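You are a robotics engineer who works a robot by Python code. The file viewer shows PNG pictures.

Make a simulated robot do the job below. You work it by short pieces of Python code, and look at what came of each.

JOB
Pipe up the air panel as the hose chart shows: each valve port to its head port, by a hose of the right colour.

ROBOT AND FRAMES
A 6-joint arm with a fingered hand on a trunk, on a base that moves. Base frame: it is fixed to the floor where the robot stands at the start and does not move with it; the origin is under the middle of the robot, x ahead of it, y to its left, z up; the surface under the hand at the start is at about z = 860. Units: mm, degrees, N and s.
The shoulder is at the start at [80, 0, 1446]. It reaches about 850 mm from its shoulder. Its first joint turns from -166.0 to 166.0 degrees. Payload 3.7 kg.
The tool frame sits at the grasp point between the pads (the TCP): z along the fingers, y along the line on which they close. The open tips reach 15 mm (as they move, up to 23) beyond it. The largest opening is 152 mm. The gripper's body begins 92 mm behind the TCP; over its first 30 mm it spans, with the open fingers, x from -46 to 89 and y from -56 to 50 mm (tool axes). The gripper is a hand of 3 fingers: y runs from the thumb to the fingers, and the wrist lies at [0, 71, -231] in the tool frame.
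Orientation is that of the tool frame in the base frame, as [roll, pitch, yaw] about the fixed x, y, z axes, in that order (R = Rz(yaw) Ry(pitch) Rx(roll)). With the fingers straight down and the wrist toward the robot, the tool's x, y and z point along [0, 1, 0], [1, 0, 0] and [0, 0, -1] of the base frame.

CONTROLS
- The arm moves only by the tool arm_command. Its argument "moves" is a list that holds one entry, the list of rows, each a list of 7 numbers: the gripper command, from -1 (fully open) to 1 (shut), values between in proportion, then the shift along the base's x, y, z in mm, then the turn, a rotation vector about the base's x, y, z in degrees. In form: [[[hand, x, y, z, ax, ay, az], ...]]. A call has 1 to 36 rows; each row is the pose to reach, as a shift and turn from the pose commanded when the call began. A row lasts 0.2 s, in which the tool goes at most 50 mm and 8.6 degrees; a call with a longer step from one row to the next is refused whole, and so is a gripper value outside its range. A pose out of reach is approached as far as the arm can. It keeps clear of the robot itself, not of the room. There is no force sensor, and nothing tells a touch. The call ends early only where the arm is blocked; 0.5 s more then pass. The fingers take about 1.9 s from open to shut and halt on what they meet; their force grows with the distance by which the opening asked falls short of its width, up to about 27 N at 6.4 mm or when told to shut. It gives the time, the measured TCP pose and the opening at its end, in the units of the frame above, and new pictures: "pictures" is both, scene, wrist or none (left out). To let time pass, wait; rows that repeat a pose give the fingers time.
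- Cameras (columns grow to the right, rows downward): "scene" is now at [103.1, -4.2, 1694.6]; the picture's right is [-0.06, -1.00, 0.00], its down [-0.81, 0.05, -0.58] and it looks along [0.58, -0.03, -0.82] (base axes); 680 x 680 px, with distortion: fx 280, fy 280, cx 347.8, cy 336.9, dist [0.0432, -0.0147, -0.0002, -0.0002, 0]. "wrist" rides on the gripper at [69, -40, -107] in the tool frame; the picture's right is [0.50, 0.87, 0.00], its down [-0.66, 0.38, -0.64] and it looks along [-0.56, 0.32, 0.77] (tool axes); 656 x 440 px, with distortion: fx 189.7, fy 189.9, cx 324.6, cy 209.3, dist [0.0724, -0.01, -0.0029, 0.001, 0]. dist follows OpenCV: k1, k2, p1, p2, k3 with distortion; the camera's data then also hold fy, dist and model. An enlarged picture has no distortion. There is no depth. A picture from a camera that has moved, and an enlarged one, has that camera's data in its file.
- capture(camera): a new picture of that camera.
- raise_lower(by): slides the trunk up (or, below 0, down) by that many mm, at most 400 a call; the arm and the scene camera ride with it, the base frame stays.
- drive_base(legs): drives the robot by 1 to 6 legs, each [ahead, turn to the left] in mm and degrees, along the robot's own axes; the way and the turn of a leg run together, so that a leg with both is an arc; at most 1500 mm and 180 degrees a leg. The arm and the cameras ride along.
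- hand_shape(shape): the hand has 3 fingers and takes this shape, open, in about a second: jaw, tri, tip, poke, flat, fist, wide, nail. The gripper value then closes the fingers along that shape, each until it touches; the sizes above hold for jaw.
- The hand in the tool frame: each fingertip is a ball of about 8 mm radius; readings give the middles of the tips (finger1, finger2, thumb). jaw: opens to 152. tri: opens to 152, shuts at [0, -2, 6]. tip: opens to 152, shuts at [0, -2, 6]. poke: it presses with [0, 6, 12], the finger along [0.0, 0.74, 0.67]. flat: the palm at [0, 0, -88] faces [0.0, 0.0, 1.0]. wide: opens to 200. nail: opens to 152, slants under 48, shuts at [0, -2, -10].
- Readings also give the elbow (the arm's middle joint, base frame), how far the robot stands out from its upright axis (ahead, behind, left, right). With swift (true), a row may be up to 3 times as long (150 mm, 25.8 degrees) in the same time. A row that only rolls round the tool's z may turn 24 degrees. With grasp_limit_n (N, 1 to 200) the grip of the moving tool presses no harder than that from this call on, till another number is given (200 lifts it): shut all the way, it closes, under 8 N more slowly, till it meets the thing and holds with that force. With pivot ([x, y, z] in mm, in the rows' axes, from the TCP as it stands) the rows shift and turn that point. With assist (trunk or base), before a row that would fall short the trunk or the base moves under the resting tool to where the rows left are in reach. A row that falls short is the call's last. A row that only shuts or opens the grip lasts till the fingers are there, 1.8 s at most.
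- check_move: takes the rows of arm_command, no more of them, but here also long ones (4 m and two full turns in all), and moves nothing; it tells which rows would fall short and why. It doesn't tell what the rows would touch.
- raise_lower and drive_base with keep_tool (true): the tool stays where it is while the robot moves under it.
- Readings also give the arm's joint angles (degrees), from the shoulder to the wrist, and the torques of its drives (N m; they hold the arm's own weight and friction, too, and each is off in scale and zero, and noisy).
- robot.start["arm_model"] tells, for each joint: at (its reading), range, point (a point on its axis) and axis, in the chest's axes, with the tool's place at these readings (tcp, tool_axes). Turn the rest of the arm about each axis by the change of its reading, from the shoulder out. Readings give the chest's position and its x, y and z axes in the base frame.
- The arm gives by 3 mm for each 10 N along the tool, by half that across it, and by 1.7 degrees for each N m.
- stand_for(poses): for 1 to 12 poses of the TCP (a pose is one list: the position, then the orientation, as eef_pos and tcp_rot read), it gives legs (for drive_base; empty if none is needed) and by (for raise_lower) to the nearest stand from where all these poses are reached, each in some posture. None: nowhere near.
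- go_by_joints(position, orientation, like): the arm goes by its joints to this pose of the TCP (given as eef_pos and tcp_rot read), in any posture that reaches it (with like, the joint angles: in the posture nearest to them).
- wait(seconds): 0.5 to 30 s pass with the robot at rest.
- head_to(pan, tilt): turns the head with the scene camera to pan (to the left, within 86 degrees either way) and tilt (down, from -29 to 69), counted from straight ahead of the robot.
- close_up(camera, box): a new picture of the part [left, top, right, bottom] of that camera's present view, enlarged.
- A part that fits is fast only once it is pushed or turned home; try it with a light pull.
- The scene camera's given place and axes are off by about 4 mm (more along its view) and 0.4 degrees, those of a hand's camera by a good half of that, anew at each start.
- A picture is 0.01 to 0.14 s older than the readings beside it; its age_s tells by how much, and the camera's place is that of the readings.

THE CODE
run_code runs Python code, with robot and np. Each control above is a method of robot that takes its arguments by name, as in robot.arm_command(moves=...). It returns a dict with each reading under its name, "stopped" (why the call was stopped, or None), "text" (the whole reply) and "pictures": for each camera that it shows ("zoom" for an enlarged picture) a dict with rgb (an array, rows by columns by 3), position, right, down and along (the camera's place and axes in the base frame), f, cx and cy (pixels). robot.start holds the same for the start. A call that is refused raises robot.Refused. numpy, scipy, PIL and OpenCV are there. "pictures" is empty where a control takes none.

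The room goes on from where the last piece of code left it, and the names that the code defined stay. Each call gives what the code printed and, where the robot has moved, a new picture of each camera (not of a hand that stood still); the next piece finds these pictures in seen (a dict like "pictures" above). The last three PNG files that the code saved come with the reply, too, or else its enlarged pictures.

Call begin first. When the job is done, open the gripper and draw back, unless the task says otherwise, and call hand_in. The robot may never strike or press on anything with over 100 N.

Request:
begin()

```text
The code runs in /workdir/runs/start0.
t: 0.0
eef_pos: [537.4, -39.9, 922.9]
tcp_rot: [180.0, -0.1, 90.0]
grip_width: 151.8
shape: jaw
fingertips: [[73.7, 42.0, 5.5], [-73.1, 41.5, 5.9], [0.2, -83.3, 6.2]]
joint angles: [4.3, 50.1, 0.0, 25.2, -3.1, -115.2, -4.6]
joint torques: [-0.66, 14.95, -0.69, 3.83, 0.07, -0.58, 0.06]
elbow: [364.7, -20.0, 1255.5]
trunk travel left (down, up): [-806.0, 34.0]
robot x, y, heading: [-2.5, 2.0, 0.1]
stands out: [660.0, 268.0, 304.0, 304.0]
chest position: [0.1, -0.7, 1446.6]
chest axes: [[1.0, 0.0, 0.0], [0.0, 1.0, 0.0], [0.0, 0.0, 1.0]]
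head pan, tilt: [-3.2, 54.7]
at 0 s; pictures: scene, wrist
```

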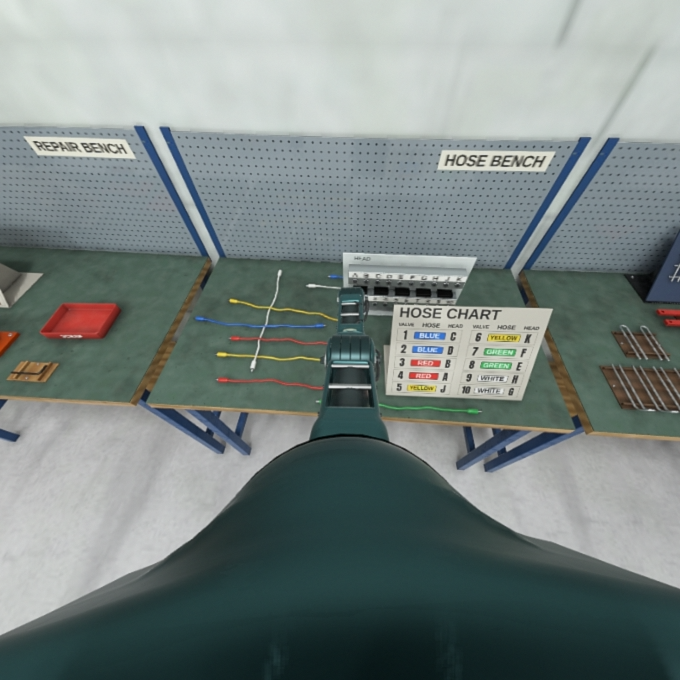

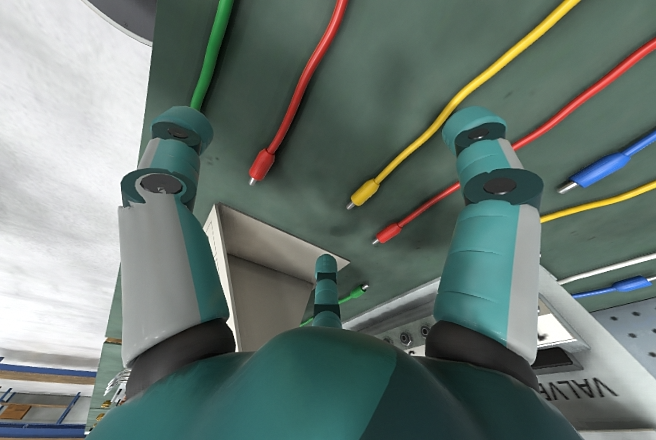

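```python
import time, json
print({k:v for k,v in robot.start.items() if k not in('pictures',)})
r=robot.close_up(camera='scene',box=[380,295,560,405])
print(r['text'])
r=robot.close_up(camera='scene',box=[320,240,490,340])
r=robot.close_up(camera='scene',box=[180,250,380,420])
```

```text
{'stopped': None, 'text': 't: 0.0\neef_pos: [537.4, -39.9, 922.9]\ntcp_rot: [180.0, -0.1, 90.0]\ngrip_width: 151.8\nshape: jaw\nfingertips: [[73.7, 42.0, 5.5], [-73.1, 41.5, 5.9], [0.2, -83.3, 6.2]]\njoint angles: [4.3, 50.1, 0.0, 25.2, -3.1, -115.2, -4.6]\njoint torques: [-0.66, 14.95, -0.69, 3.83, 0.07, -0.58, 0.06]\nelbow: [364.7, -20.0, 1255.5]\ntrunk travel left (down, up): [-806.0, 34.0]\nrobot x, y, heading: [-2.5, 2.0, 0.1]\nstands out: [660.0, 268.0, 304.0, 304.0]\nchest position: [0.1, -0.7, 1446.6]\nchest axes: [[1.0, 0.0, 0.0], [0.0, 1.0, 0.0], [0.0, 0.0, 1.0]]\nhead pan, tilt: [-3.2, 54.7]', 't': 0.0, 'eef_pos': [537.4, -39.9, 922.9], 'tcp_rot': [180.0, -0.1, 90.0], 'grip_width': 151.8, 'shape': 'jaw', 'fingertips': [[73.7, 42.0, 5.5], [-73.1, 41.5, 5.9], [0.2, -83.3, 6.2]], 'joint angles': [4.3, 50.1, 0.0, 25.2, -3.1, -115.2, -4.6], 'joint torques': [-0.66, 14.95, -0.69, 3.83, 0.07, -0.58, 0.06], 'elbow': [364.7, -20.0, 1255.5], 'trunk travel left (down, up)': [-806.0, 34.0], 'robot x, y, heading': [-2.5, 2.0, 0.1], 'stands out': [660.0, 268.0, 304.0, 304.0], 'chest position': [0.1, -0.7, 1446.6], 'chest axes': [[1.0, 0.0, 0.0], [0.0, 1.0, 0.0], [0.0, 0.0, 1.0]], 'head pan, tilt': [-3.2, 54.7], 'arm_model': {'at': [4.33, 50.13, 0.0, 25.15, -3.07, -115.17, -4.63], 'range': [[-164.0, 164.0], [-66.0, 124.0], [0.0, 0.0], [2.0, 147.0], [-164.0, 164.0], [-115.0, 55.0], [-172.0, 172.0]], 'point': [[79.9, 0.0, 98.3], [79.9, 0.0, 0.1], [158.3, -5.9, -65.6], [363.5, -21.4, -191.8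], [435.4, -26.9, -247.0], [607.1, -39.9, -292.2], [562.1, -39.9, -345.8]], 'axis': [[0.0, 0.0, -1.0], [-0.0755, -0.9971, 0.0], [0.0, 0.0, 0.0], [-0.0755, -0.9971, 0.0], [0.9644, -0.073, -0.2541], [-0.0618, -0.9967, 0.0518], [-0.6427, 0.0, -0.7661]], 'slides': [False, False, False, False, False, False, False], 'tcp': [536.4, -39.9, -522.8], 'tool_axes': [[0.0, 1.0, 0.0], [1.0, 0.0, 0.0001], [0.0001, 0.0, -1.0]]}}
3.86 times; it has an f, cx and cy of its own
at 0 s; pictures: 002_zoom.png, 003_zoom.png, 004_zoom.png
```

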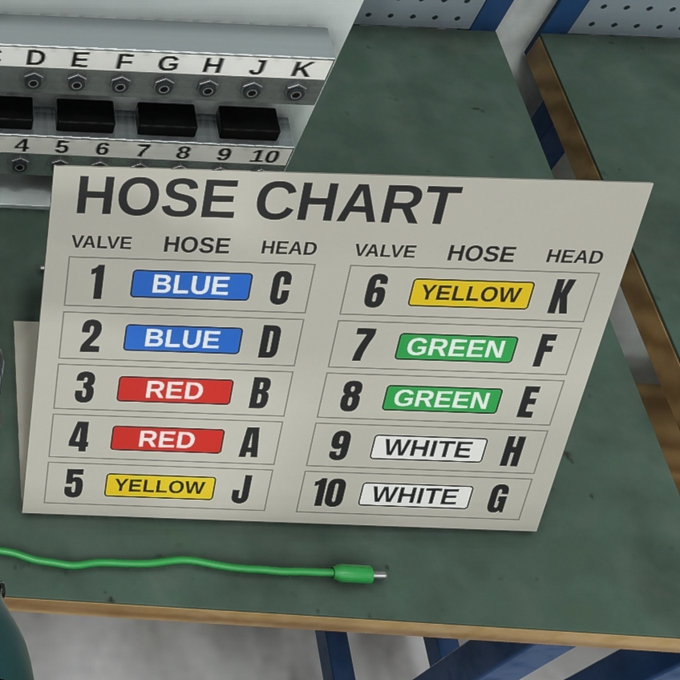

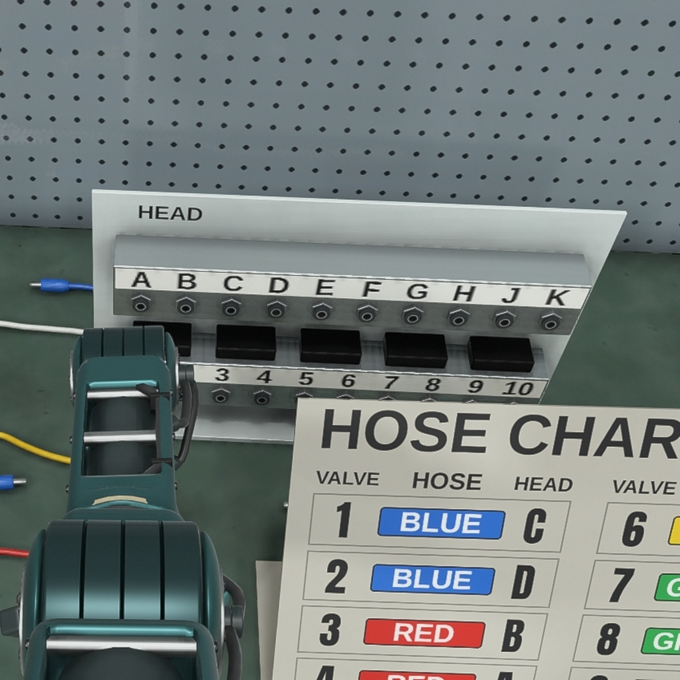

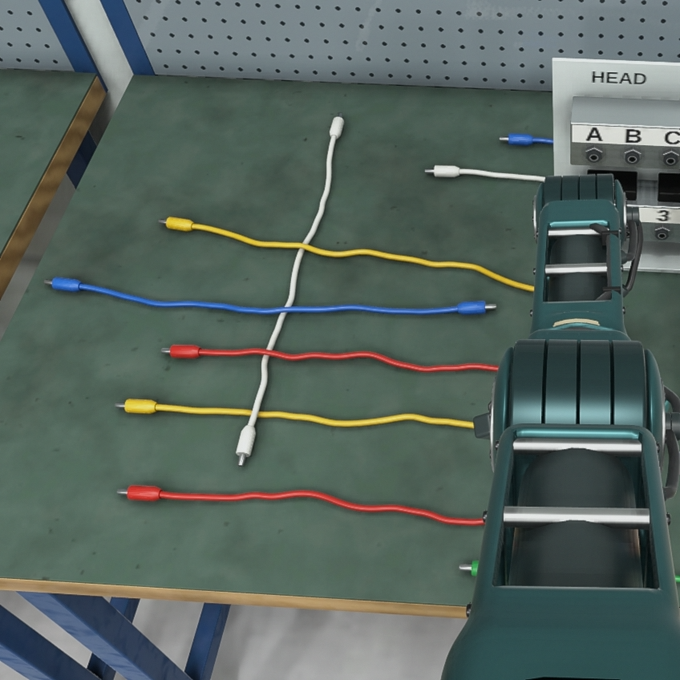

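```python
src = r'''
import numpy as np, cv2, time
from scipy.spatial.transform import Rotation as Rot
from PIL import Image
np.set_printoptions(precision=2, suppress=True, linewidth=160)
def Rm(rpy): return Rot.from_euler('xyz', rpy, degrees=True).as_matrix()
def rpy(R): return Rot.from_matrix(R).as_euler('xyz', degrees=True)
def rv(v): return Rot.from_rotvec(np.array(v,float), degrees=True).as_matrix()
def torv(R): return Rot.from_matrix(R).as_rotvec(degrees=True)
def unit(v):
    v=np.array(v,float); return v/np.linalg.norm(v)
def camK(p):
    f=p['f']; fy=p.get('fy',f)
    K=np.array([[f,0,p['cx']],[0,fy,p['cy']],[0,0,1.]])
    d=np.array(p.get('dist',[0,0,0,0,0]) if p.get('dist') is not None else [0]*5,float)
    return K,d
def camR(p):
    R=np.array([p['right'],p['down'],p['along']],float).T
    u,s,vt=np.linalg.svd(R); return u@vt
def ray(p,uv):
    K,d=camK(p)
    x=cv2.undistortPointsIter(np.array([[uv]],float),K,d,None,None,(3,100,1e-9))[0,0]
    return np.array(p['position'],float), unit(camR(p)@np.array([x[0],x[1],1]))
def proj(p,X):
    K,d=camK(p); X=np.atleast_2d(np.array(X,float))
    Xc=(X-np.array(p['position']))@camR(p)
    return cv2.projectPoints(Xc,np.zeros(3),np.zeros(3),K,d)[0][:,0].squeeze()
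def onz(p,uv,z):
    o,d=ray(p,uv); return o+d*(z-o[2])/d[2]
def tri(obs):
    A=np.zeros((3,3));b=np.zeros(3);rs=[]
    for p,uv in obs:
        o,d=ray(p,uv);M=np.eye(3)-np.outer(d,d);A+=M;b+=M@o;rs.append((o,M))
    X=np.linalg.solve(A,b)
    return X,np.array([np.linalg.norm(M@(X-o)) for o,M in rs])
def save(img,name): Image.fromarray(np.asarray(img).astype(np.uint8)).save(name)
def crop(p,box,s=4,name='crop.png'):
    im=Image.fromarray(p['rgb'].astype(np.uint8)).crop(box); im=im.resize((im.width*s,im.height*s),Image.BICUBIC); im.save(name)
'''
open('lib.py','w').write(src); exec(src)
p=robot.start['pictures']['scene']
print({k:v for k,v in p.items() if k!='rgb'})
print({k:v for k,v in robot.start['pictures']['wrist'].items() if k!='rgb'})
print({k:v for k,v in r['pictures']['zoom'].items() if k!='rgb'})
S0=p;W0=robot.start['pictures']['wrist']
rows=[[-1,-10*i,0,25*i,0,0,0] for i in range(1,9)]
print(robot.check_move(moves=[rows])['text'])
```

```text
{'position': array([ 103.1,   -4.2, 1694.6]), 'right': array([-0.06, -1.  ,  0.  ]), 'down': array([-0.81,  0.05, -0.58]), 'along': array([ 0.58, -0.03, -0.82]), 'f': 280.0, 'cx': 347.8, 'cy': 336.9, 'fy': 280.0, 'dist': array([ 0.04, -0.01, -0.  , -0.  ,  0.  ]), 'model': 'radial', 'age_s': 0.083}
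{'position': array([ 495.7,   28.3, 1028.4]), 'right': array([0.87, 0.5 , 0.  ]), 'down': array([ 0.38, -0.66,  0.64]), 'along': array([ 0.32, -0.56, -0.76]), 'f': 189.7, 'cx': 324.6, 'cy': 209.3, 'fy': 189.9, 'dist': array([ 0.07, -0.01, -0.  ,  0.  ,  0.  ]), 'model': 'radial', 'age_s': 0.094}
{'position': array([ 103.1,   -4.2, 1694.6]), 'right': array([-0.06, -1.  ,  0.  ]), 'down': array([-0.81,  0.05, -0.58]), 'along': array([ 0.58, -0.03, -0.82]), 'f': 962.8, 'cx': 569.2, 'cy': 346.4, 'age_s': 0.083}
would fall short: row 1, 2, 3, 4, 5, 6, 7, 8 (row 1: joint 5 at its end (1 is at the shoulder); short by 26.0 mm and 0.0 degrees; no clear posture reaches the last pose from here; with assist the robot looks for a place from which the rows are in reach)
fingertips at the last pose, as now bent (base frame): [[498.0, 33.0, 1117.0], [498.0, -113.0, 1117.0], [372.0, -40.0, 1117.0]]
at 0 s; pictures: scene, wrist
```

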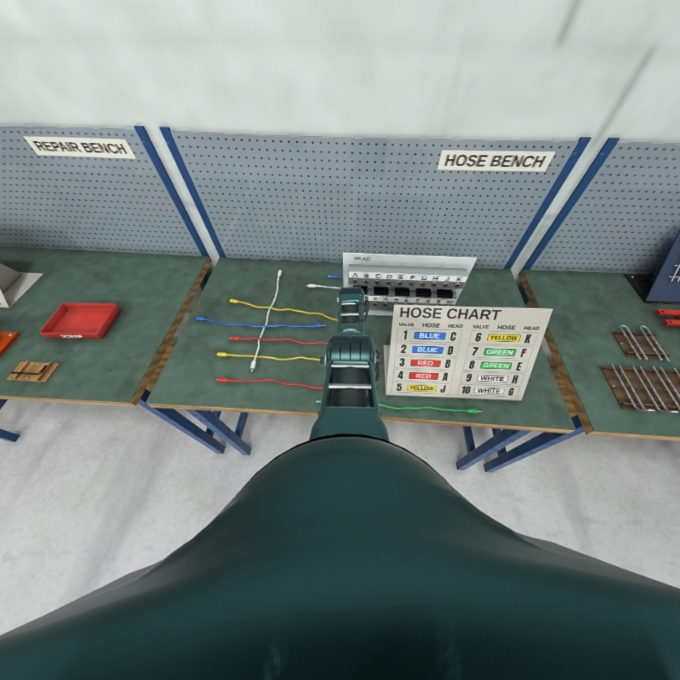

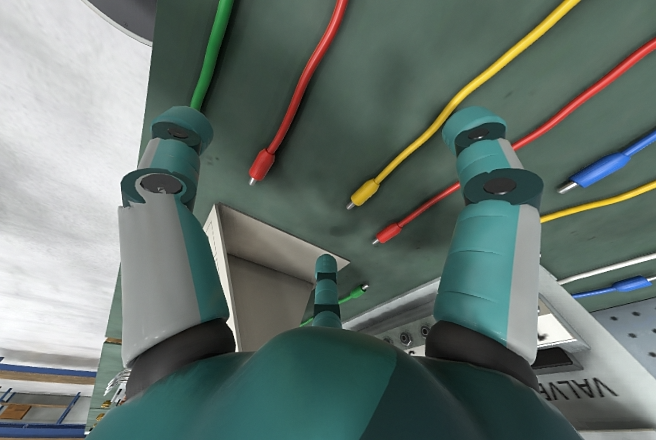

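```python
src2 = r'''
from scipy.optimize import least_squares
AM=robot.start['arm_model']
_at=np.array(AM['at']);_pt=np.array(AM['point']);_ax=np.array(AM['axis']);RNG=np.array(AM['range'])
_tcp=np.array(AM['tcp']);_tR=np.array(AM['tool_axes']).T
JI=[0,1,3,4,5,6]
def fk(q,full=False):
    R=np.eye(3);t=np.zeros(3);pts=[]
    for i in JI:
        pts.append(R@_pt[i]+t)
        Ri=rv(unit(_ax[i])*(q[i]-_at[i]))
        t=R@(_pt[i]-Ri@_pt[i])+t;R=R@Ri
    if full: return R@_tcp+t,R@_tR,pts
    return R@_tcp+t,R@_tR
ST={}
def upd(r):
    for k,v in r.items():
        if k not in('pictures',): ST[k]=v
    return r
def chest():
    return np.array(ST['chest position']),np.array(ST['chest axes']).T
def chest_at(x,y,h,z):
    return np.array([x,y,z]),rv([0,0,h])
def ik(P,R,q0=None,ch=None):
    c,Rc=ch if ch is not None else chest()
    Pc=Rc.T@(np.array(P)-c);Rt=Rc.T@R
    q0=np.array(ST['joint angles'] if q0 is None else q0,float)
    def f(x):
        q=np.zeros(7);q[JI]=x;p,r=fk(q)
        return np.r_[p-Pc,3*torv(r@Rt.T)]
    lo,hi=RNG[JI,0],RNG[JI,1]
    s=least_squares(f,np.clip(q0[JI],lo+.01,hi-.01),bounds=(lo,hi),max_nfev=60)
    q=np.zeros(7);q[JI]=s.x
    return q,np.linalg.norm(s.fun)
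def pose(): return np.array(ST['eef_pos'],float),Rm(ST['tcp_rot'])
def show(r=None):
    r=r or ST
    print('t',r.get('t'),'pos',r['eef_pos'],'rot',r['tcp_rot'],'w',r['grip_width'],'q',r['joint angles'],'stop',r.get('stopped'))
'''
open('lib2.py','w').write(src2); exec(src2)
upd(robot.start)
P,R=pose()
print(fk(ST['joint angles'],True))
for dz,a in [(50,10),(100,20),(200,40),(250,50)]:
    print(ik(P+[0,0,dz],rv([0,-a,0])@R))
import sys; print(sys.version); import os; print(os.cpu_count())
print([m for m in dir(robot) if not m.startswith('_')])
```

```text
(array([ 536.31,  -39.83, -522.85]), array([[-0.,  1., -0.],
       [ 1.,  0., -0.],
       [-0., -0., -1.]]), [array([79.9,  0. , 98.3]), array([79.9,  0. ,  0.1]), array([ 363.41,  -21.24, -191.95]), array([ 435.33,  -26.71, -247.12]), array([ 607.06,  -39.62, -292.26]), array([ 562.04,  -39.67, -345.85])])
(array([   4.65,   57.83,    0.  ,   17.15,   -2.46, -115.  ,   -5.08]), np.float64(38.414070808851626))
(array([   5.1 ,   69.09,    0.  ,    2.  ,   -1.8 , -110.6 ,   -5.63]), np.float64(72.19766759953902))
(array([   6.81,   78.6 ,    0.  ,    2.  ,   -0.05, -115.  ,   -9.52]), np.float64(136.55067174617645))
(array([   8.66,   83.44,    0.  ,    2.  ,    1.83, -115.  ,  -14.07]), np.float64(165.95443401310663))
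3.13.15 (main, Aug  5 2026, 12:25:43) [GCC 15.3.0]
2
['Refused', 'start']
at 0 s; pictures: none, as the robot has not moved
```

```python
src3 = r'''
def cmd(rows,**kw):
    r=robot.arm_command(moves=[[list(map(float,x)) for x in rows]],**kw); upd(r)
    if r['stopped']: print('STOPPED',r['stopped'])
    return r
'''
open('lib3.py','w').write(src3); exec(src3)
upd(robot.raise_lower(by=30)); show()
P,R=pose()
c=np.array([80,0,0])
rows=[]
for i in range(1,17):
    a=5*i
    Pn=rv([0,0,a])@(P-c)+c
    rows.append([-1,*(Pn-P),0,0,a])
print(robot.check_move(moves=[[list(map(float,x)) for x in rows]])['text'])
r=cmd(rows); show(); print(r['text'])
```

```text
t 1.1 pos [535.5, -39.8, 952.2] rot [180.0, -0.1, 90.0] w 151.8 q [4.3, 50.1, 0.0, 25.1, -3.1, -115.1, -4.6] stop None
every row is in reach
fingertips at the last pose, as now bent (base frame): [[135.0, 496.0, 947.0], [278.0, 470.0, 947.0], [185.0, 359.0, 947.0]]
t 4.8 pos [200.6, 441.7, 951.3] rot [-180.0, 0.2, 169.8] w 151.8 q [-75.6, 50.2, 0.0, 24.6, -3.1, -114.7, -4.3] stop None
t: 4.8
eef_pos: [200.6, 441.7, 951.3]
tcp_rot: [-180.0, 0.2, 169.8]
grip_width: 151.8
shape: jaw
fingertips: [[73.7, 42.0, 5.5], [-73.1, 41.5, 5.9], [0.2, -83.3, 6.2]]
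joint angles: [-75.6, 50.2, 0.0, 24.6, -3.1, -114.7, -4.3]
joint torques: [-0.47, 14.8, -0.83, 4.12, 0.17, -0.65, 0.05]
elbow: [150.4, 277.5, 1283.5]
joints allow a turn about the tool's z of: [180.0, -160.0]
trunk travel left (down, up): [-836.0, 4.0]
robot x, y, heading: [-2.5, 2.0, 0.1]
stands out: [291.0, 268.0, 569.0, 304.0]
chest position: [-0.1, -0.1, 1475.7]
chest axes: [[1.0, 0.0, -0.0004], [0.0, 1.0, -0.0001], [0.0004, 0.0001, 1.0]]
head pan, tilt: [-3.2, 54.7]
at 5 s; pictures: scene, wrist
```

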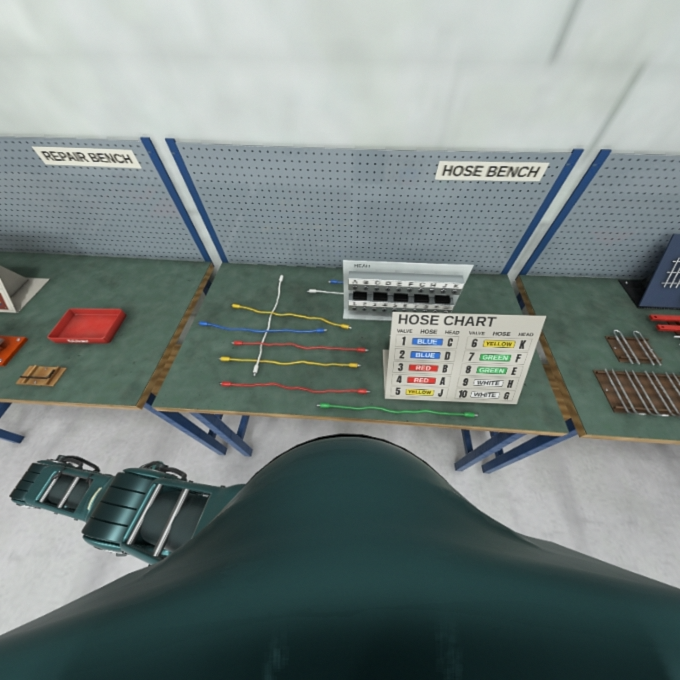

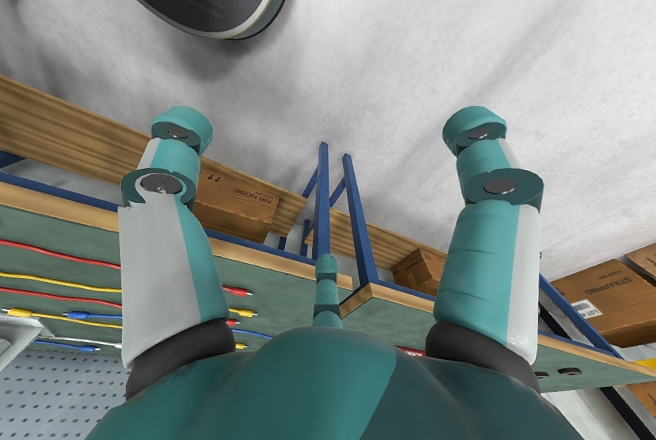

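```python
S1=seen['scene']
def zoom(box,cam='scene'):
    return robot.close_up(camera=cam,box=list(map(int,box)))['pictures']['zoom']
Z1=zoom([335,225,485,375]); Z2=zoom([190,255,390,425]); Z3=zoom([300,290,570,440])
for n,uv in dict(fl=(160,407),fr=(572,433),bl=(218,265),br=(515,277),chart_fl=(386,398),chart_fr=(518,404),chart_bl=(383,347)).items():
    print(n,onz(S1,uv,860))
```

```text
fl [477.25 570.47 860.  ]
fr [ 326.28 -688.09  860.  ]
bl [1150.63  530.55  860.  ]
br [ 996.01 -789.27  860.  ]
chart_fl [ 464.   -149.57  860.  ]
chart_fr [ 422.64 -566.84  860.  ]
chart_bl [ 662.76 -165.65  860.  ]
at 5 s; pictures: 011_zoom.png, 012_zoom.png, 013_zoom.png
```

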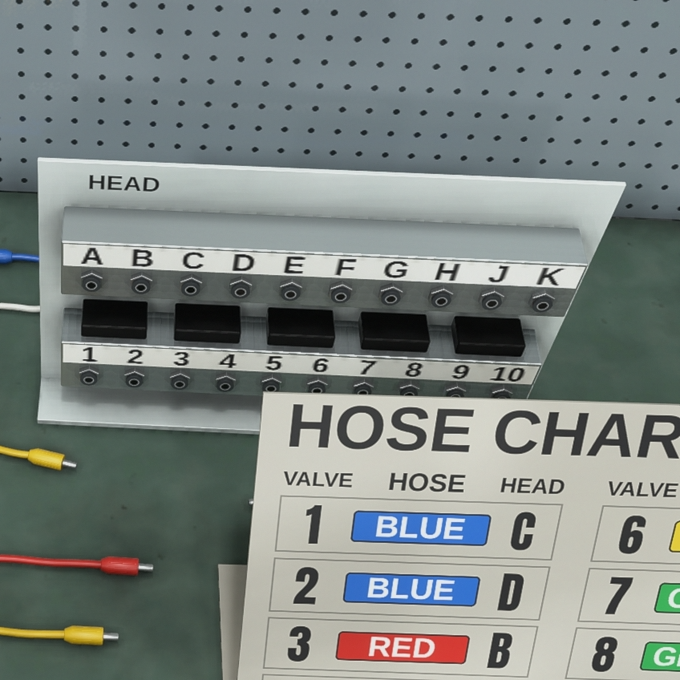

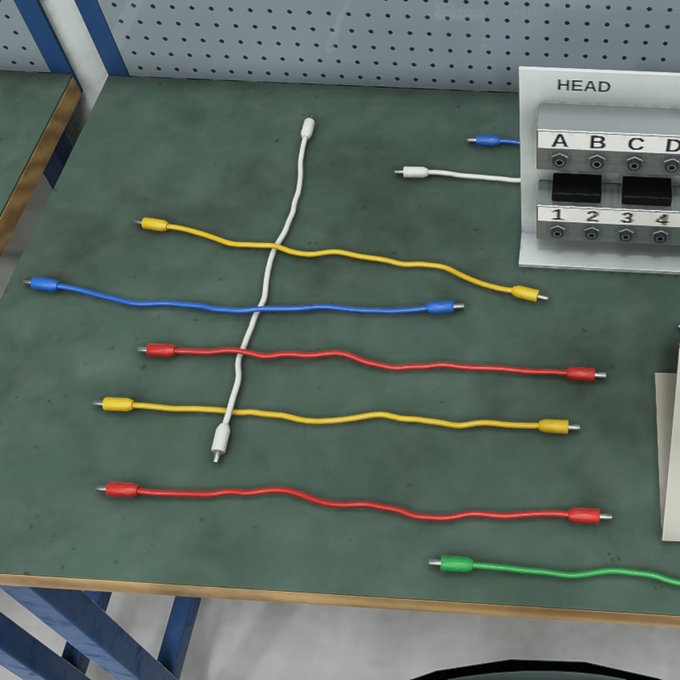

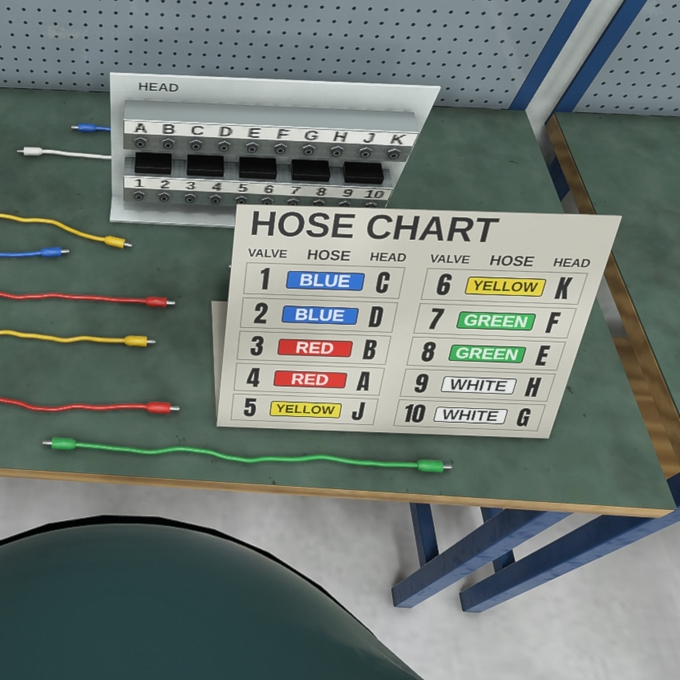

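```python
upd(robot.raise_lower(by=-380)); show()
r=upd(robot.head_to(pan=-10,tilt=30)); S2=r['pictures']['scene']
print(S2['position'])
u=proj(S2,[850,-230,980]);print(u)
Z4=zoom([u[0]-85,u[1]-85,u[0]+85,u[1]+85])
save(Z4['rgb'],'a.png')
```

```text
t 9.9 pos [199.5, 441.5, 572.1] rot [-180.0, 0.1, 169.7] w 151.8 q [-75.5, 49.9, 0.0, 25.1, -3.1, -114.9, -4.5] stop None
[ 120.1  -15.8 1381.5]
[375.01 327.28]
at 11 s; pictures: scene, wrist, a.png
```

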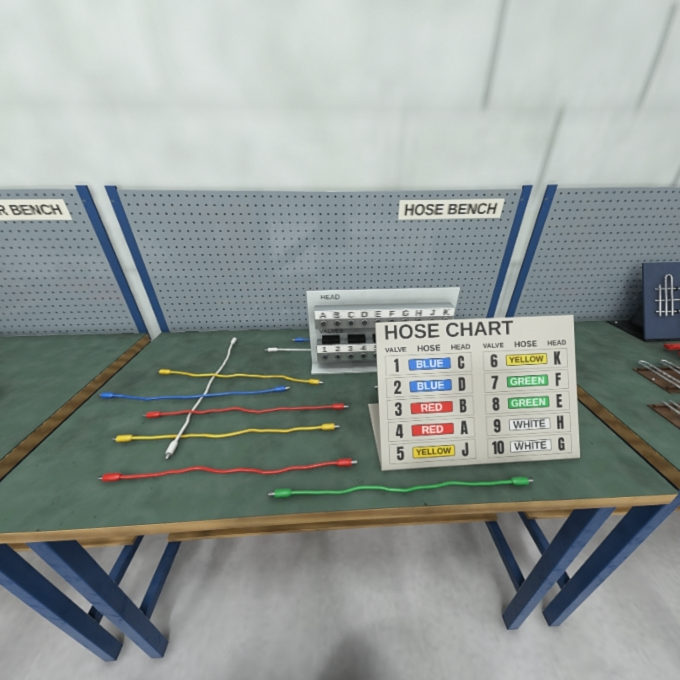

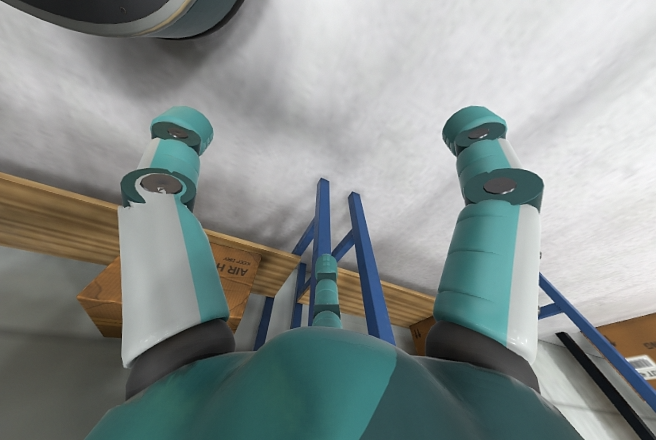

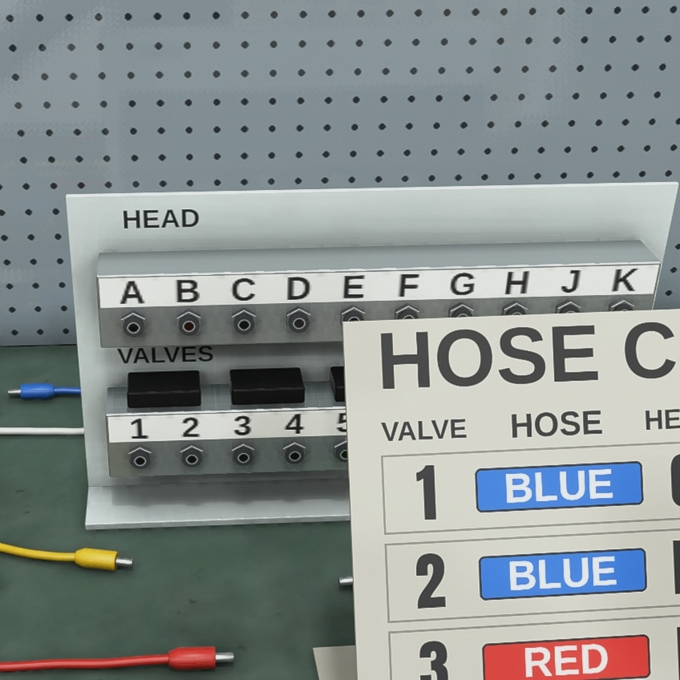

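```python
pts={'A':((91,285),(133,327)),'B':((141,287),(189,326)),'D':((240,290),(299,323)),'1':((88,378),(140,459)),'4':((226,384),(294,455)),
'ptl':((38,158),(66,195)),'ptr':((626,183),(678,182)),'pbl':((38,421),(85,527)),'chart_tl':((263,392),(343,322)),'chart_bl':((219,565),(313,648)),
'ytip':((75,465),(132,562)),'rtip':((153,568),(233,657)),'gtip':((249,502),(340,581))}
for k,(a,b) in pts.items(): print(k,*tri([(Z1,a),(Z4,b)]))
for k,(a,b) in {'ctr':((621,216),(574,315)),'cbr':((548,438),(580,458)),'cbl':((218,427),(381,470)),'tablefr':((672,508),(672,494))}.items(): print(k,*tri([(Z3,a),(S2,b)]))
```

```text
A [ 797.72  -67.85 1032.54] [0.62 0.62]
B [ 794.35 -105.6  1031.64] [0.58 0.58]
D [ 788.09 -180.56 1030.42] [0.74 0.74]
1 [798.98 -67.99 924.31] [0.95 0.95]
4 [ 788.31 -180.89  921.72] [0.06 0.06]
ptl [ 854.39  -31.22 1108.  ] [0.55 0.55]
ptr [ 801.26 -452.31 1109.62] [0.07 0.07]
pbl [804.26 -25.38 864.54] [0.35 0.35]
chart_tl [ 608.54 -158.98 1123.34] [0.62 0.62]
chart_bl [ 645.47 -162.28  868.4 ] [0.24 0.24]
ytip [750.5  -54.82 870.  ] [1.09 1.09]
rtip [ 644.19 -109.39  870.63] [0.41 0.41]
gtip [ 702.92 -194.72  871.71] [0.82 0.82]
ctr [ 566.74 -570.98 1125.06] [0.85 0.85]
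cbr [ 419.73 -556.96  868.08] [0.19 0.19]
cbl [ 454.95 -143.16  875.6 ] [1.18 1.18]
tablefr [ 334.58 -688.16  842.56] [1.57 1.57]
at 11 s; pictures: none, as the robot has not moved
```

```python
upd(robot.raise_lower(by=380)); show()
TIPS={}
for sh in ['jaw','tri','tip','nail']:
    r=upd(robot.hand_shape(shape=sh)); print(sh,r['fingertips'],r['grip_width'])
    for g in [0,0.3,0.5,0.6,0.7,0.8,0.9,1]:
        r=cmd([[g,0,0,0,0,0,0]]*2)
        print('  ',g,r['grip_width'],r['fingertips']); TIPS[sh,g]=np.array(r['fingertips'])
        if g==0.7: 
            TIPS[sh,'img']=robot.capture(camera='wrist')['pictures']['wrist']
im=np.vstack([np.hstack([TIPS[a,'img']['rgb'],TIPS[b,'img']['rgb']]) for a,b in (('jaw','tri'),('tip','nail'))]); save(im,'a.png')
```

```text
t 15.9 pos [200.2, 441.3, 951.8] rot [-180.0, 0.1, 169.7] w 151.8 q [-75.5, 49.9, 0.0, 25.1, -3.1, -114.8, -4.4] stop None
jaw [[73.7, 42.0, 5.5], [-73.1, 41.5, 5.9], [0.2, -83.3, 6.2]] 151.8
   0 75.8 [[40.0, 22.3, 6.2], [-40.0, 22.4, 6.1], [0.4, -46.3, 6.4]]
   0.3 52.0 [[30.2, 16.3, 5.6], [-30.7, 17.3, 5.9], [0.4, -34.9, 5.8]]
   0.5 38.6 [[21.7, 13.2, 6.2], [-21.9, 12.4, 6.1], [-0.6, -27.0, 5.3]]
   0.6 31.0 [[18.6, 10.6, 6.6], [-20.1, 11.1, 6.0], [-0.2, -22.8, 6.3]]
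   0.7 23.4 [[15.8, 8.9, 5.0], [-15.5, 9.1, 4.4], [0.3, -17.8, 6.5]]
   0.8 15.2 [[11.0, 5.5, 4.9], [-11.4, 6.0, 4.9], [0.6, -13.9, 5.5]]
   0.9 8.3 [[11.8, 6.1, 6.1], [-11.0, 5.6, 6.2], [-0.4, -12.8, 6.4]]
   1 0.0 [[6.1, 2.8, 6.3], [-6.6, 3.5, 5.9], [0.1, -6.2, 6.1]]
tri [[68.7, 39.9, 8.5], [-69.3, 39.5, 8.0], [0.0, -78.6, 9.0]] 143.6
   0 75.0 [[39.0, 23.7, 5.7], [-38.8, 23.4, 5.8], [-0.4, -46.8, 6.4]]
   0.3 51.8 [[29.5, 17.0, 6.1], [-29.8, 16.6, 5.4], [-0.1, -35.0, 5.7]]
   0.5 36.8 [[23.0, 13.0, 5.8], [-23.5, 13.4, 5.9], [-0.6, -27.4, 6.4]]
   0.6 29.6 [[19.8, 12.5, 5.9], [-19.9, 11.3, 5.5], [0.3, -23.0, 6.1]]
   0.7 22.6 [[16.1, 9.0, 5.1], [-16.8, 8.9, 6.2], [-0.1, -19.4, 5.9]]
   0.8 15.1 [[12.8, 7.8, 6.1], [-12.7, 7.7, 5.3], [0.1, -14.4, 6.4]]
   0.9 7.9 [[9.8, 5.4, 5.9], [-10.1, 5.6, 5.7], [0.3, -12.1, 5.5]]
   1 0.0 [[5.1, 2.9, 5.7], [-4.7, 3.5, 6.1], [-0.2, -6.1, 4.2]]
tip [[66.5, 39.7, 8.2], [-66.6, 38.5, 8.5], [-0.1, -77.9, 8.2]] 142.5
   0 76.1 [[39.8, 23.7, 6.1], [-40.0, 23.1, 6.5], [0.6, -45.5, 5.8]]
   0.3 53.3 [[29.8, 17.1, 5.7], [-29.4, 17.3, 6.5], [-0.5, -35.0, 5.8]]
   0.5 36.6 [[22.9, 12.9, 6.1], [-23.5, 12.7, 5.1], [-0.5, -26.1, 6.1]]
   0.6 29.5 [[19.5, 10.7, 5.9], [-19.5, 12.0, 5.6], [0.1, -24.2, 5.9]]
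   0.7 22.4 [[16.0, 9.2, 6.1], [-15.8, 8.9, 6.3], [0.1, -20.0, 5.9]]
   0.8 15.8 [[12.8, 6.7, 5.6], [-12.8, 7.2, 6.2], [-0.7, -14.7, 5.7]]
   0.9 7.2 [[9.1, 5.0, 6.1], [-9.5, 5.0, 5.9], [-0.8, -12.1, 5.9]]
   1 0.1 [[4.9, 3.9, 5.9], [-5.0, 3.5, 6.1], [-0.3, -6.9, 5.9]]
nail [[67.0, 38.5, 9.6], [-68.5, 38.7, 9.5], [-0.6, -81.4, 8.4]] 144.2
   0 73.6 [[38.4, 21.9, 6.3], [-38.9, 22.0, 6.1], [-0.1, -46.5, 6.3]]
   0.3 51.8 [[29.6, 16.2, -6.9], [-30.1, 16.7, -6.7], [-0.1, -35.5, -6.1]]
   0.5 39.2 [[24.7, 13.6, -9.5], [-24.6, 13.5, -9.8], [0.3, -26.7, -10.1]]
   0.6 29.6 [[19.7, 12.2, -9.9], [-20.2, 12.2, -10.1], [0.0, -22.1, -10.1]]
   0.7 22.3 [[16.9, 10.4, -10.0], [-16.8, 10.0, -9.8], [0.0, -19.9, -10.0]]
   0.8 16.0 [[13.5, 8.9, -9.8], [-14.1, 7.7, -10.0], [0.6, -15.6, -9.0]]
   0.9 7.1 [[9.6, 5.7, -10.7], [-9.3, 5.1, -10.7], [-0.3, -11.2, -9.3]]
   1 0.0 [[6.6, 2.9, -9.9], [-6.6, 3.9, -10.8], [-0.8, -5.9, -11.5]]
at 59 s; pictures: scene, wrist, a.png
```

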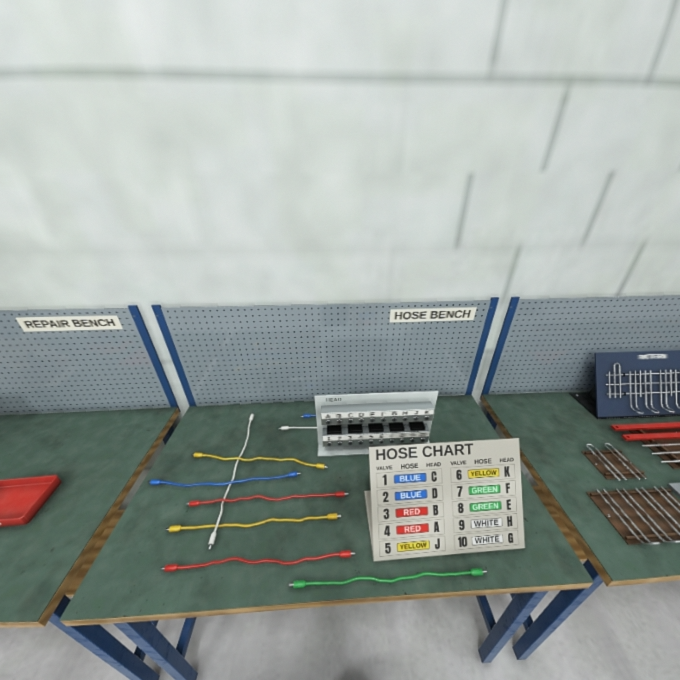

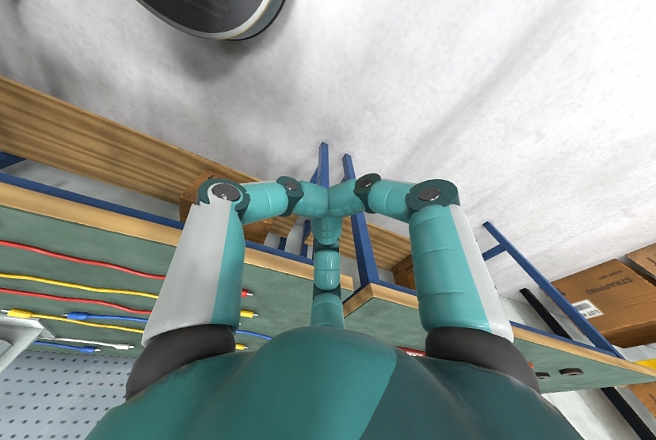

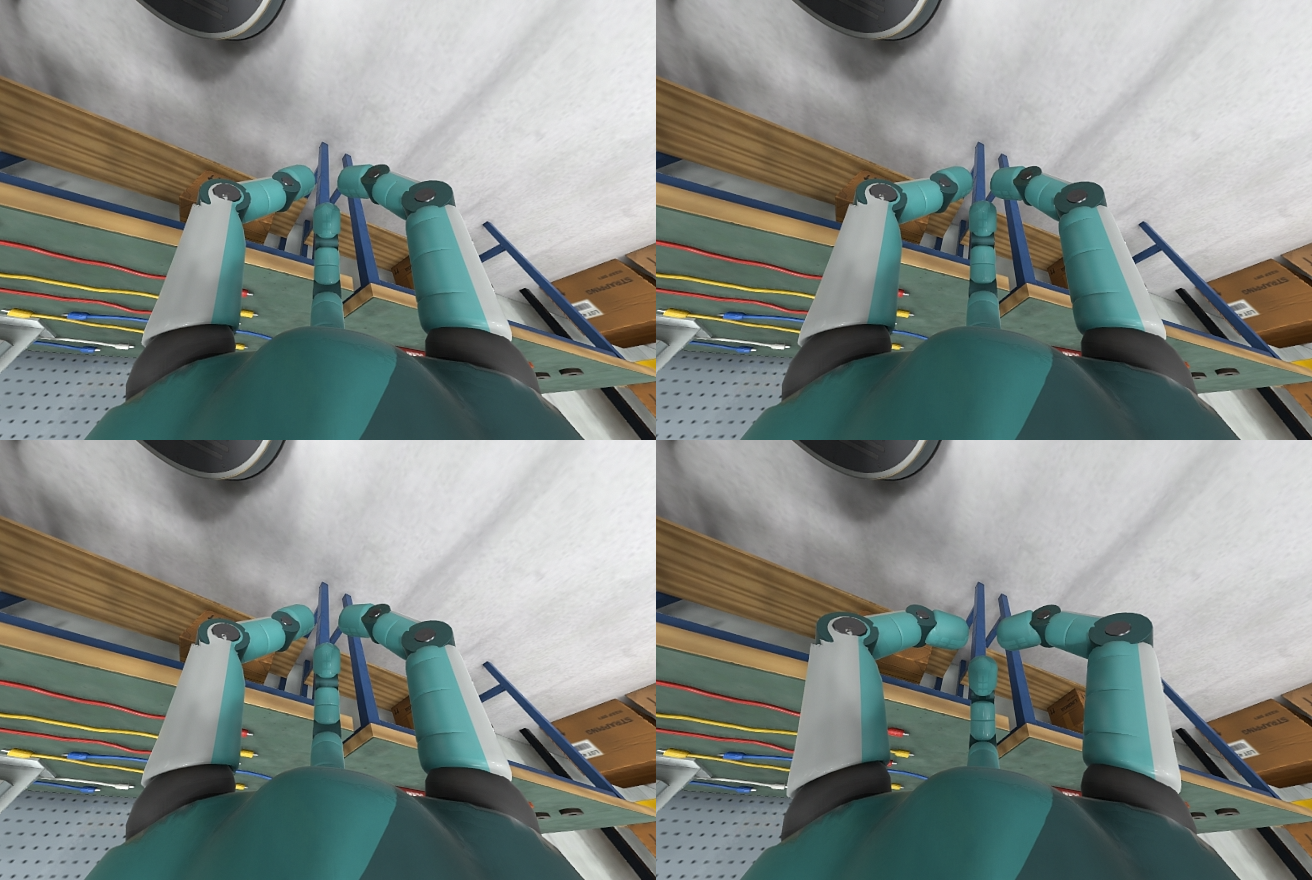

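```python
upd(robot.hand_shape(shape='jaw'))
def fkw(q,ch=None):
    c,Rc=ch if ch is not None else chest()
    p,R,pts=fk(q,True)
    return Rc@p+c,Rc@R,[Rc@x+c for x in pts]
def goq(q):
    P,R,_=fkw(q)
    r=robot.go_by_joints(position=list(map(float,P)),orientation=list(map(float,rpy(R))),like=list(map(float,q)));upd(r);show();return r
for q in ([-60,50,0,50,-90,-90,0],[-60,40,0,70,90,-80,0],[-60,40,0,70,90,-80,90],[-60,40,0,70,90,-80,-90]):
    P,R,pts=fkw(q);print(q,P,R[:,2],R[:,1],pts[2],pts[4])
```

```text
[-60, 50, 0, 50, -90, -90, 0] [ 592.45  443.06 1310.85] [0.98 0.17 0.11] [-0.18  0.97  0.13] [ 221.82  245.32 1283.61] [ 353.79  473.87 1294.49]
[-60, 40, 0, 70, 90, -80, 0] [ 218.41  644.01 1338.58] [-0.2   0.94  0.26] [0.97 0.14 0.22] [ 202.95  212.62 1237.23] [ 332.03  436.02 1293.76]
[-60, 40, 0, 70, 90, -80, 90] [ 176.81  604.62 1218.51] [-0.48  0.68 -0.56] [ 0.63 -0.18 -0.76] [ 202.95  212.62 1237.23] [ 332.03  436.02 1293.76]
[-60, 40, 0, 70, 90, -80, -90] [ 144.64  548.95 1395.32] [-0.7   0.3   0.65] [ 0.36 -0.63  0.68] [ 202.95  212.62 1237.23] [ 332.03  436.02 1293.76]
at 60 s; pictures: scene, wrist
```

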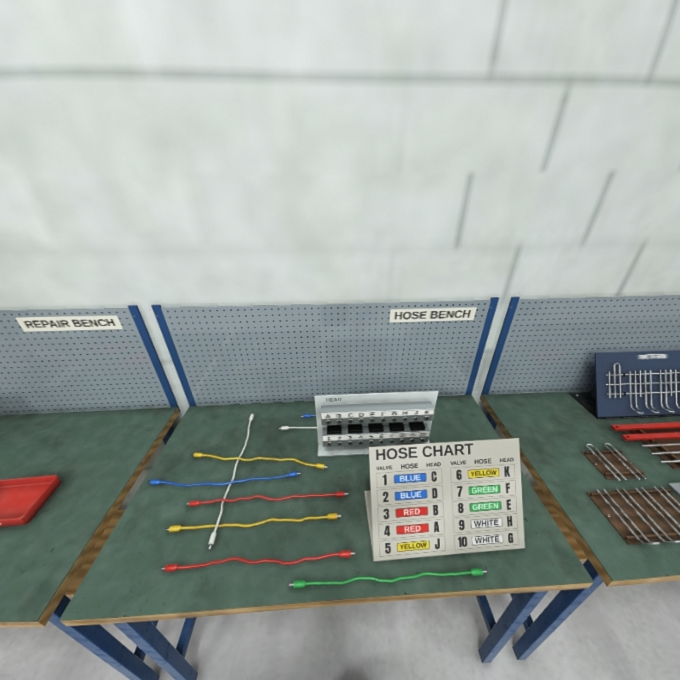

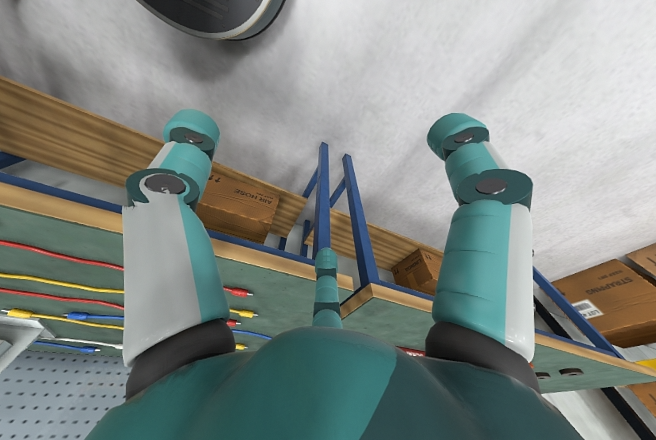

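```python
src4=r'''
def fkw(q,ch=None):
    c,Rc=ch if ch is not None else chest()
    p,R,pts=fk(q,True)
    return Rc@p+c,Rc@R,[Rc@x+c for x in pts]
G={'g':-1.0}
def jmove(q1,g=None,mm=35,deg=6):
    g=G['g'] if g is None else g; G['g']=g
    q0=np.array(ST['joint angles'],float);q1=np.array(q1,float)
    n=1
    while True:
        ps=[fkw(q0+(q1-q0)*i/n)[:2] for i in range(n+1)]
        if all(np.linalg.norm(a[0]-b[0])<mm and np.linalg.norm(torv(a[1]@b[1].T))<deg for a,b in zip(ps,ps[1:])) and np.abs(q1-q0).max()/n<deg*1.3: break
        n+=1+n//8
    i=0
    while i<n:
        j=min(n,i+36);P0,R0=ps[i]
        r=cmd([[g,*(P-P0),*torv(R@R0.T)] for P,R in ps[i+1:j+1]])
        if r['stopped']: break
        i=j
    return r
def look(P):
    c,Rc=chest(); d=Rc.T@(np.array(P)-c)-np.array([100,0,260])
    pan=np.degrees(np.arctan2(d[1],d[0]));tilt=np.degrees(np.arctan2(-d[2],np.hypot(d[0],d[1])))
    r=upd(robot.head_to(pan=float(np.clip(pan,-85,85)),tilt=float(np.clip(tilt,-28,68))));return r['pictures']['scene']
def zoom(box,cam='scene'):
    return robot.close_up(camera=cam,box=list(map(int,box)))['pictures']['zoom']
def cap(cam='scene'): return robot.capture(camera=cam)['pictures'][cam]
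def zat(X,h=57,cam='scene',p=None):
    p=p or cap(cam);u=proj(p,X);H,W=p['rgb'].shape[:2];hv=h*H/W
    u0=np.clip(u[0],h,W-h);v0=np.clip(u[1],hv,H-hv)
    return zoom([round(u0-h),round(v0-hv),round(u0+h),round(v0+hv)],cam)
'''
open('lib4.py','w').write(src4); exec(src4)
jmove([-75,50,0,70,-3,-90,-4]);show()
jmove([-50,45,0,85,-90,-100,0],g=0.75);show()
P,R=pose();p=look(P-R[:,2]*100)
H1=zat(P-R[:,2]*70,80,p=p)
```

```text
t 63.9 pos [270.8, 695.2, 1237.0] rot [110.2, 5.1, 167.3] w 152.0 q [-75.1, 50.2, 0.0, 69.6, -3.3, -89.7, -4.4] stop None
t 68.8 pos [601.6, 254.7, 1435.7] rot [59.9, 49.6, 50.0] w 18.2 q [-49.8, 45.0, 0.0, 85.1, -89.8, -99.8, 0.2] stop None
at 70 s; pictures: scene, wrist, 065_zoom.png
```

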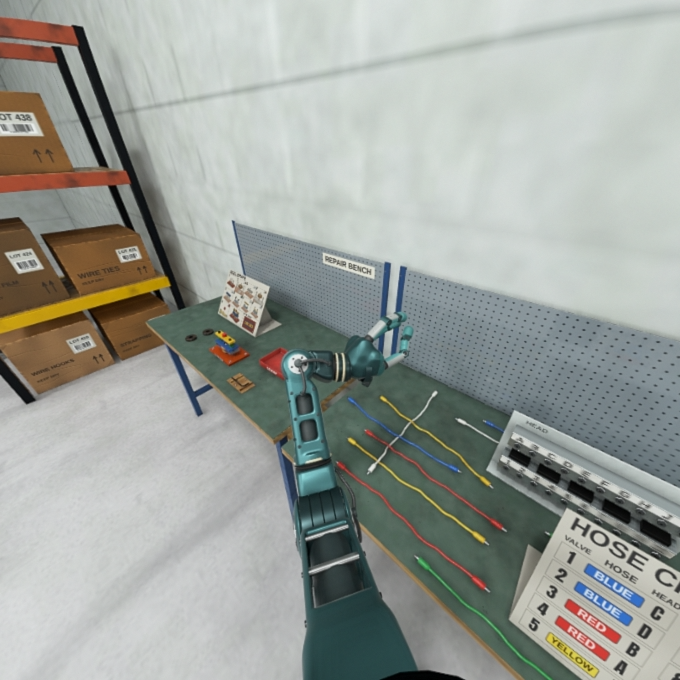

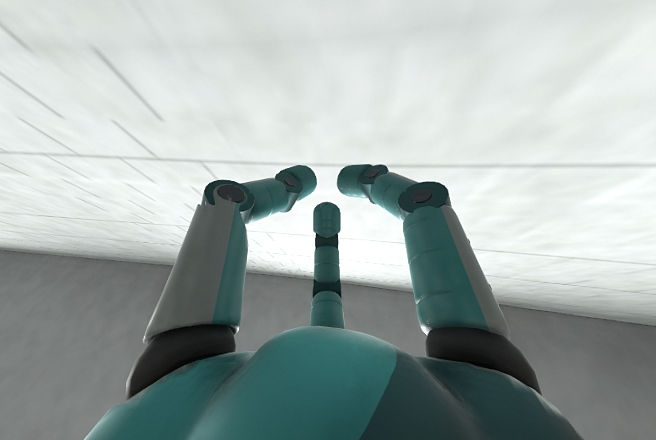

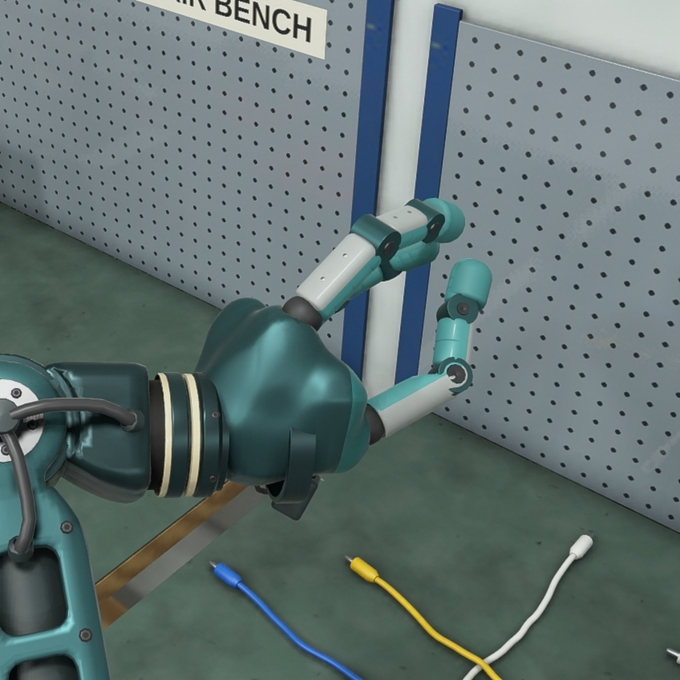

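```python
cam=np.array(seen['scene']['position'])
def cost(x):
    q=np.zeros(7);q[JI]=x;P,R,pts=fkw(q)
    d=unit(P-R[:,2]*40-cam)
    return np.r_[100*(R[:,0]-d*np.sign(R[:,0]@d)),0.1*(np.linalg.norm(P-cam)-430),0.05*(x-np.array(ST['joint angles'])[JI])]
s=least_squares(cost,np.array(ST['joint angles'])[JI],bounds=(RNG[JI,0]+3,RNG[JI,1]-3));q=np.zeros(7);q[JI]=s.x;print(q,s.fun,fkw(q)[0])
jmove(q);show()
P,R=pose();p=look(P-R[:,2]*50)
H2=zat(P-R[:,2]*50,57,p=p)
def grid_tool(p,name,P,R,axes=(1,2),rng=((-100,101),(-160,31)),st=20):
    im=p['rgb'].astype(np.uint8).copy()
    for a in range(*rng[0],st):
        for b in range(*rng[1],st):
            v=np.zeros(3);v[axes[0]]=a;v[axes[1]]=b
            u=proj(p,P+R@v);cv2.circle(im,(int(round(u[0])),int(round(u[1]))),2,(255,0,0) if a and b else (255,255,0),-1)
    save(im,name)
grid_tool(H2,'a.png',P,R); print(ST['fingertips'])
```

```text
[ -53.25   54.5     0.     94.32 -115.51 -100.12    5.04] [-0.01  0.02 -0.    0.08 -0.17  0.47  0.47 -1.29 -0.02  0.24] [ 485.45  193.66 1614.12]
t 72.2 pos [483.8, 195.3, 1613.1] rot [45.7, 23.2, 24.5] w 18.2 q [-53.5, 54.3, 0.0, 94.6, -115.8, -100.2, 4.5] stop None
[[14.8, 9.7, 6.4], [-14.3, 8.5, 5.8], [-0.4, -19.0, 6.0]]
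at 73 s; pictures: scene, wrist, a.png
```

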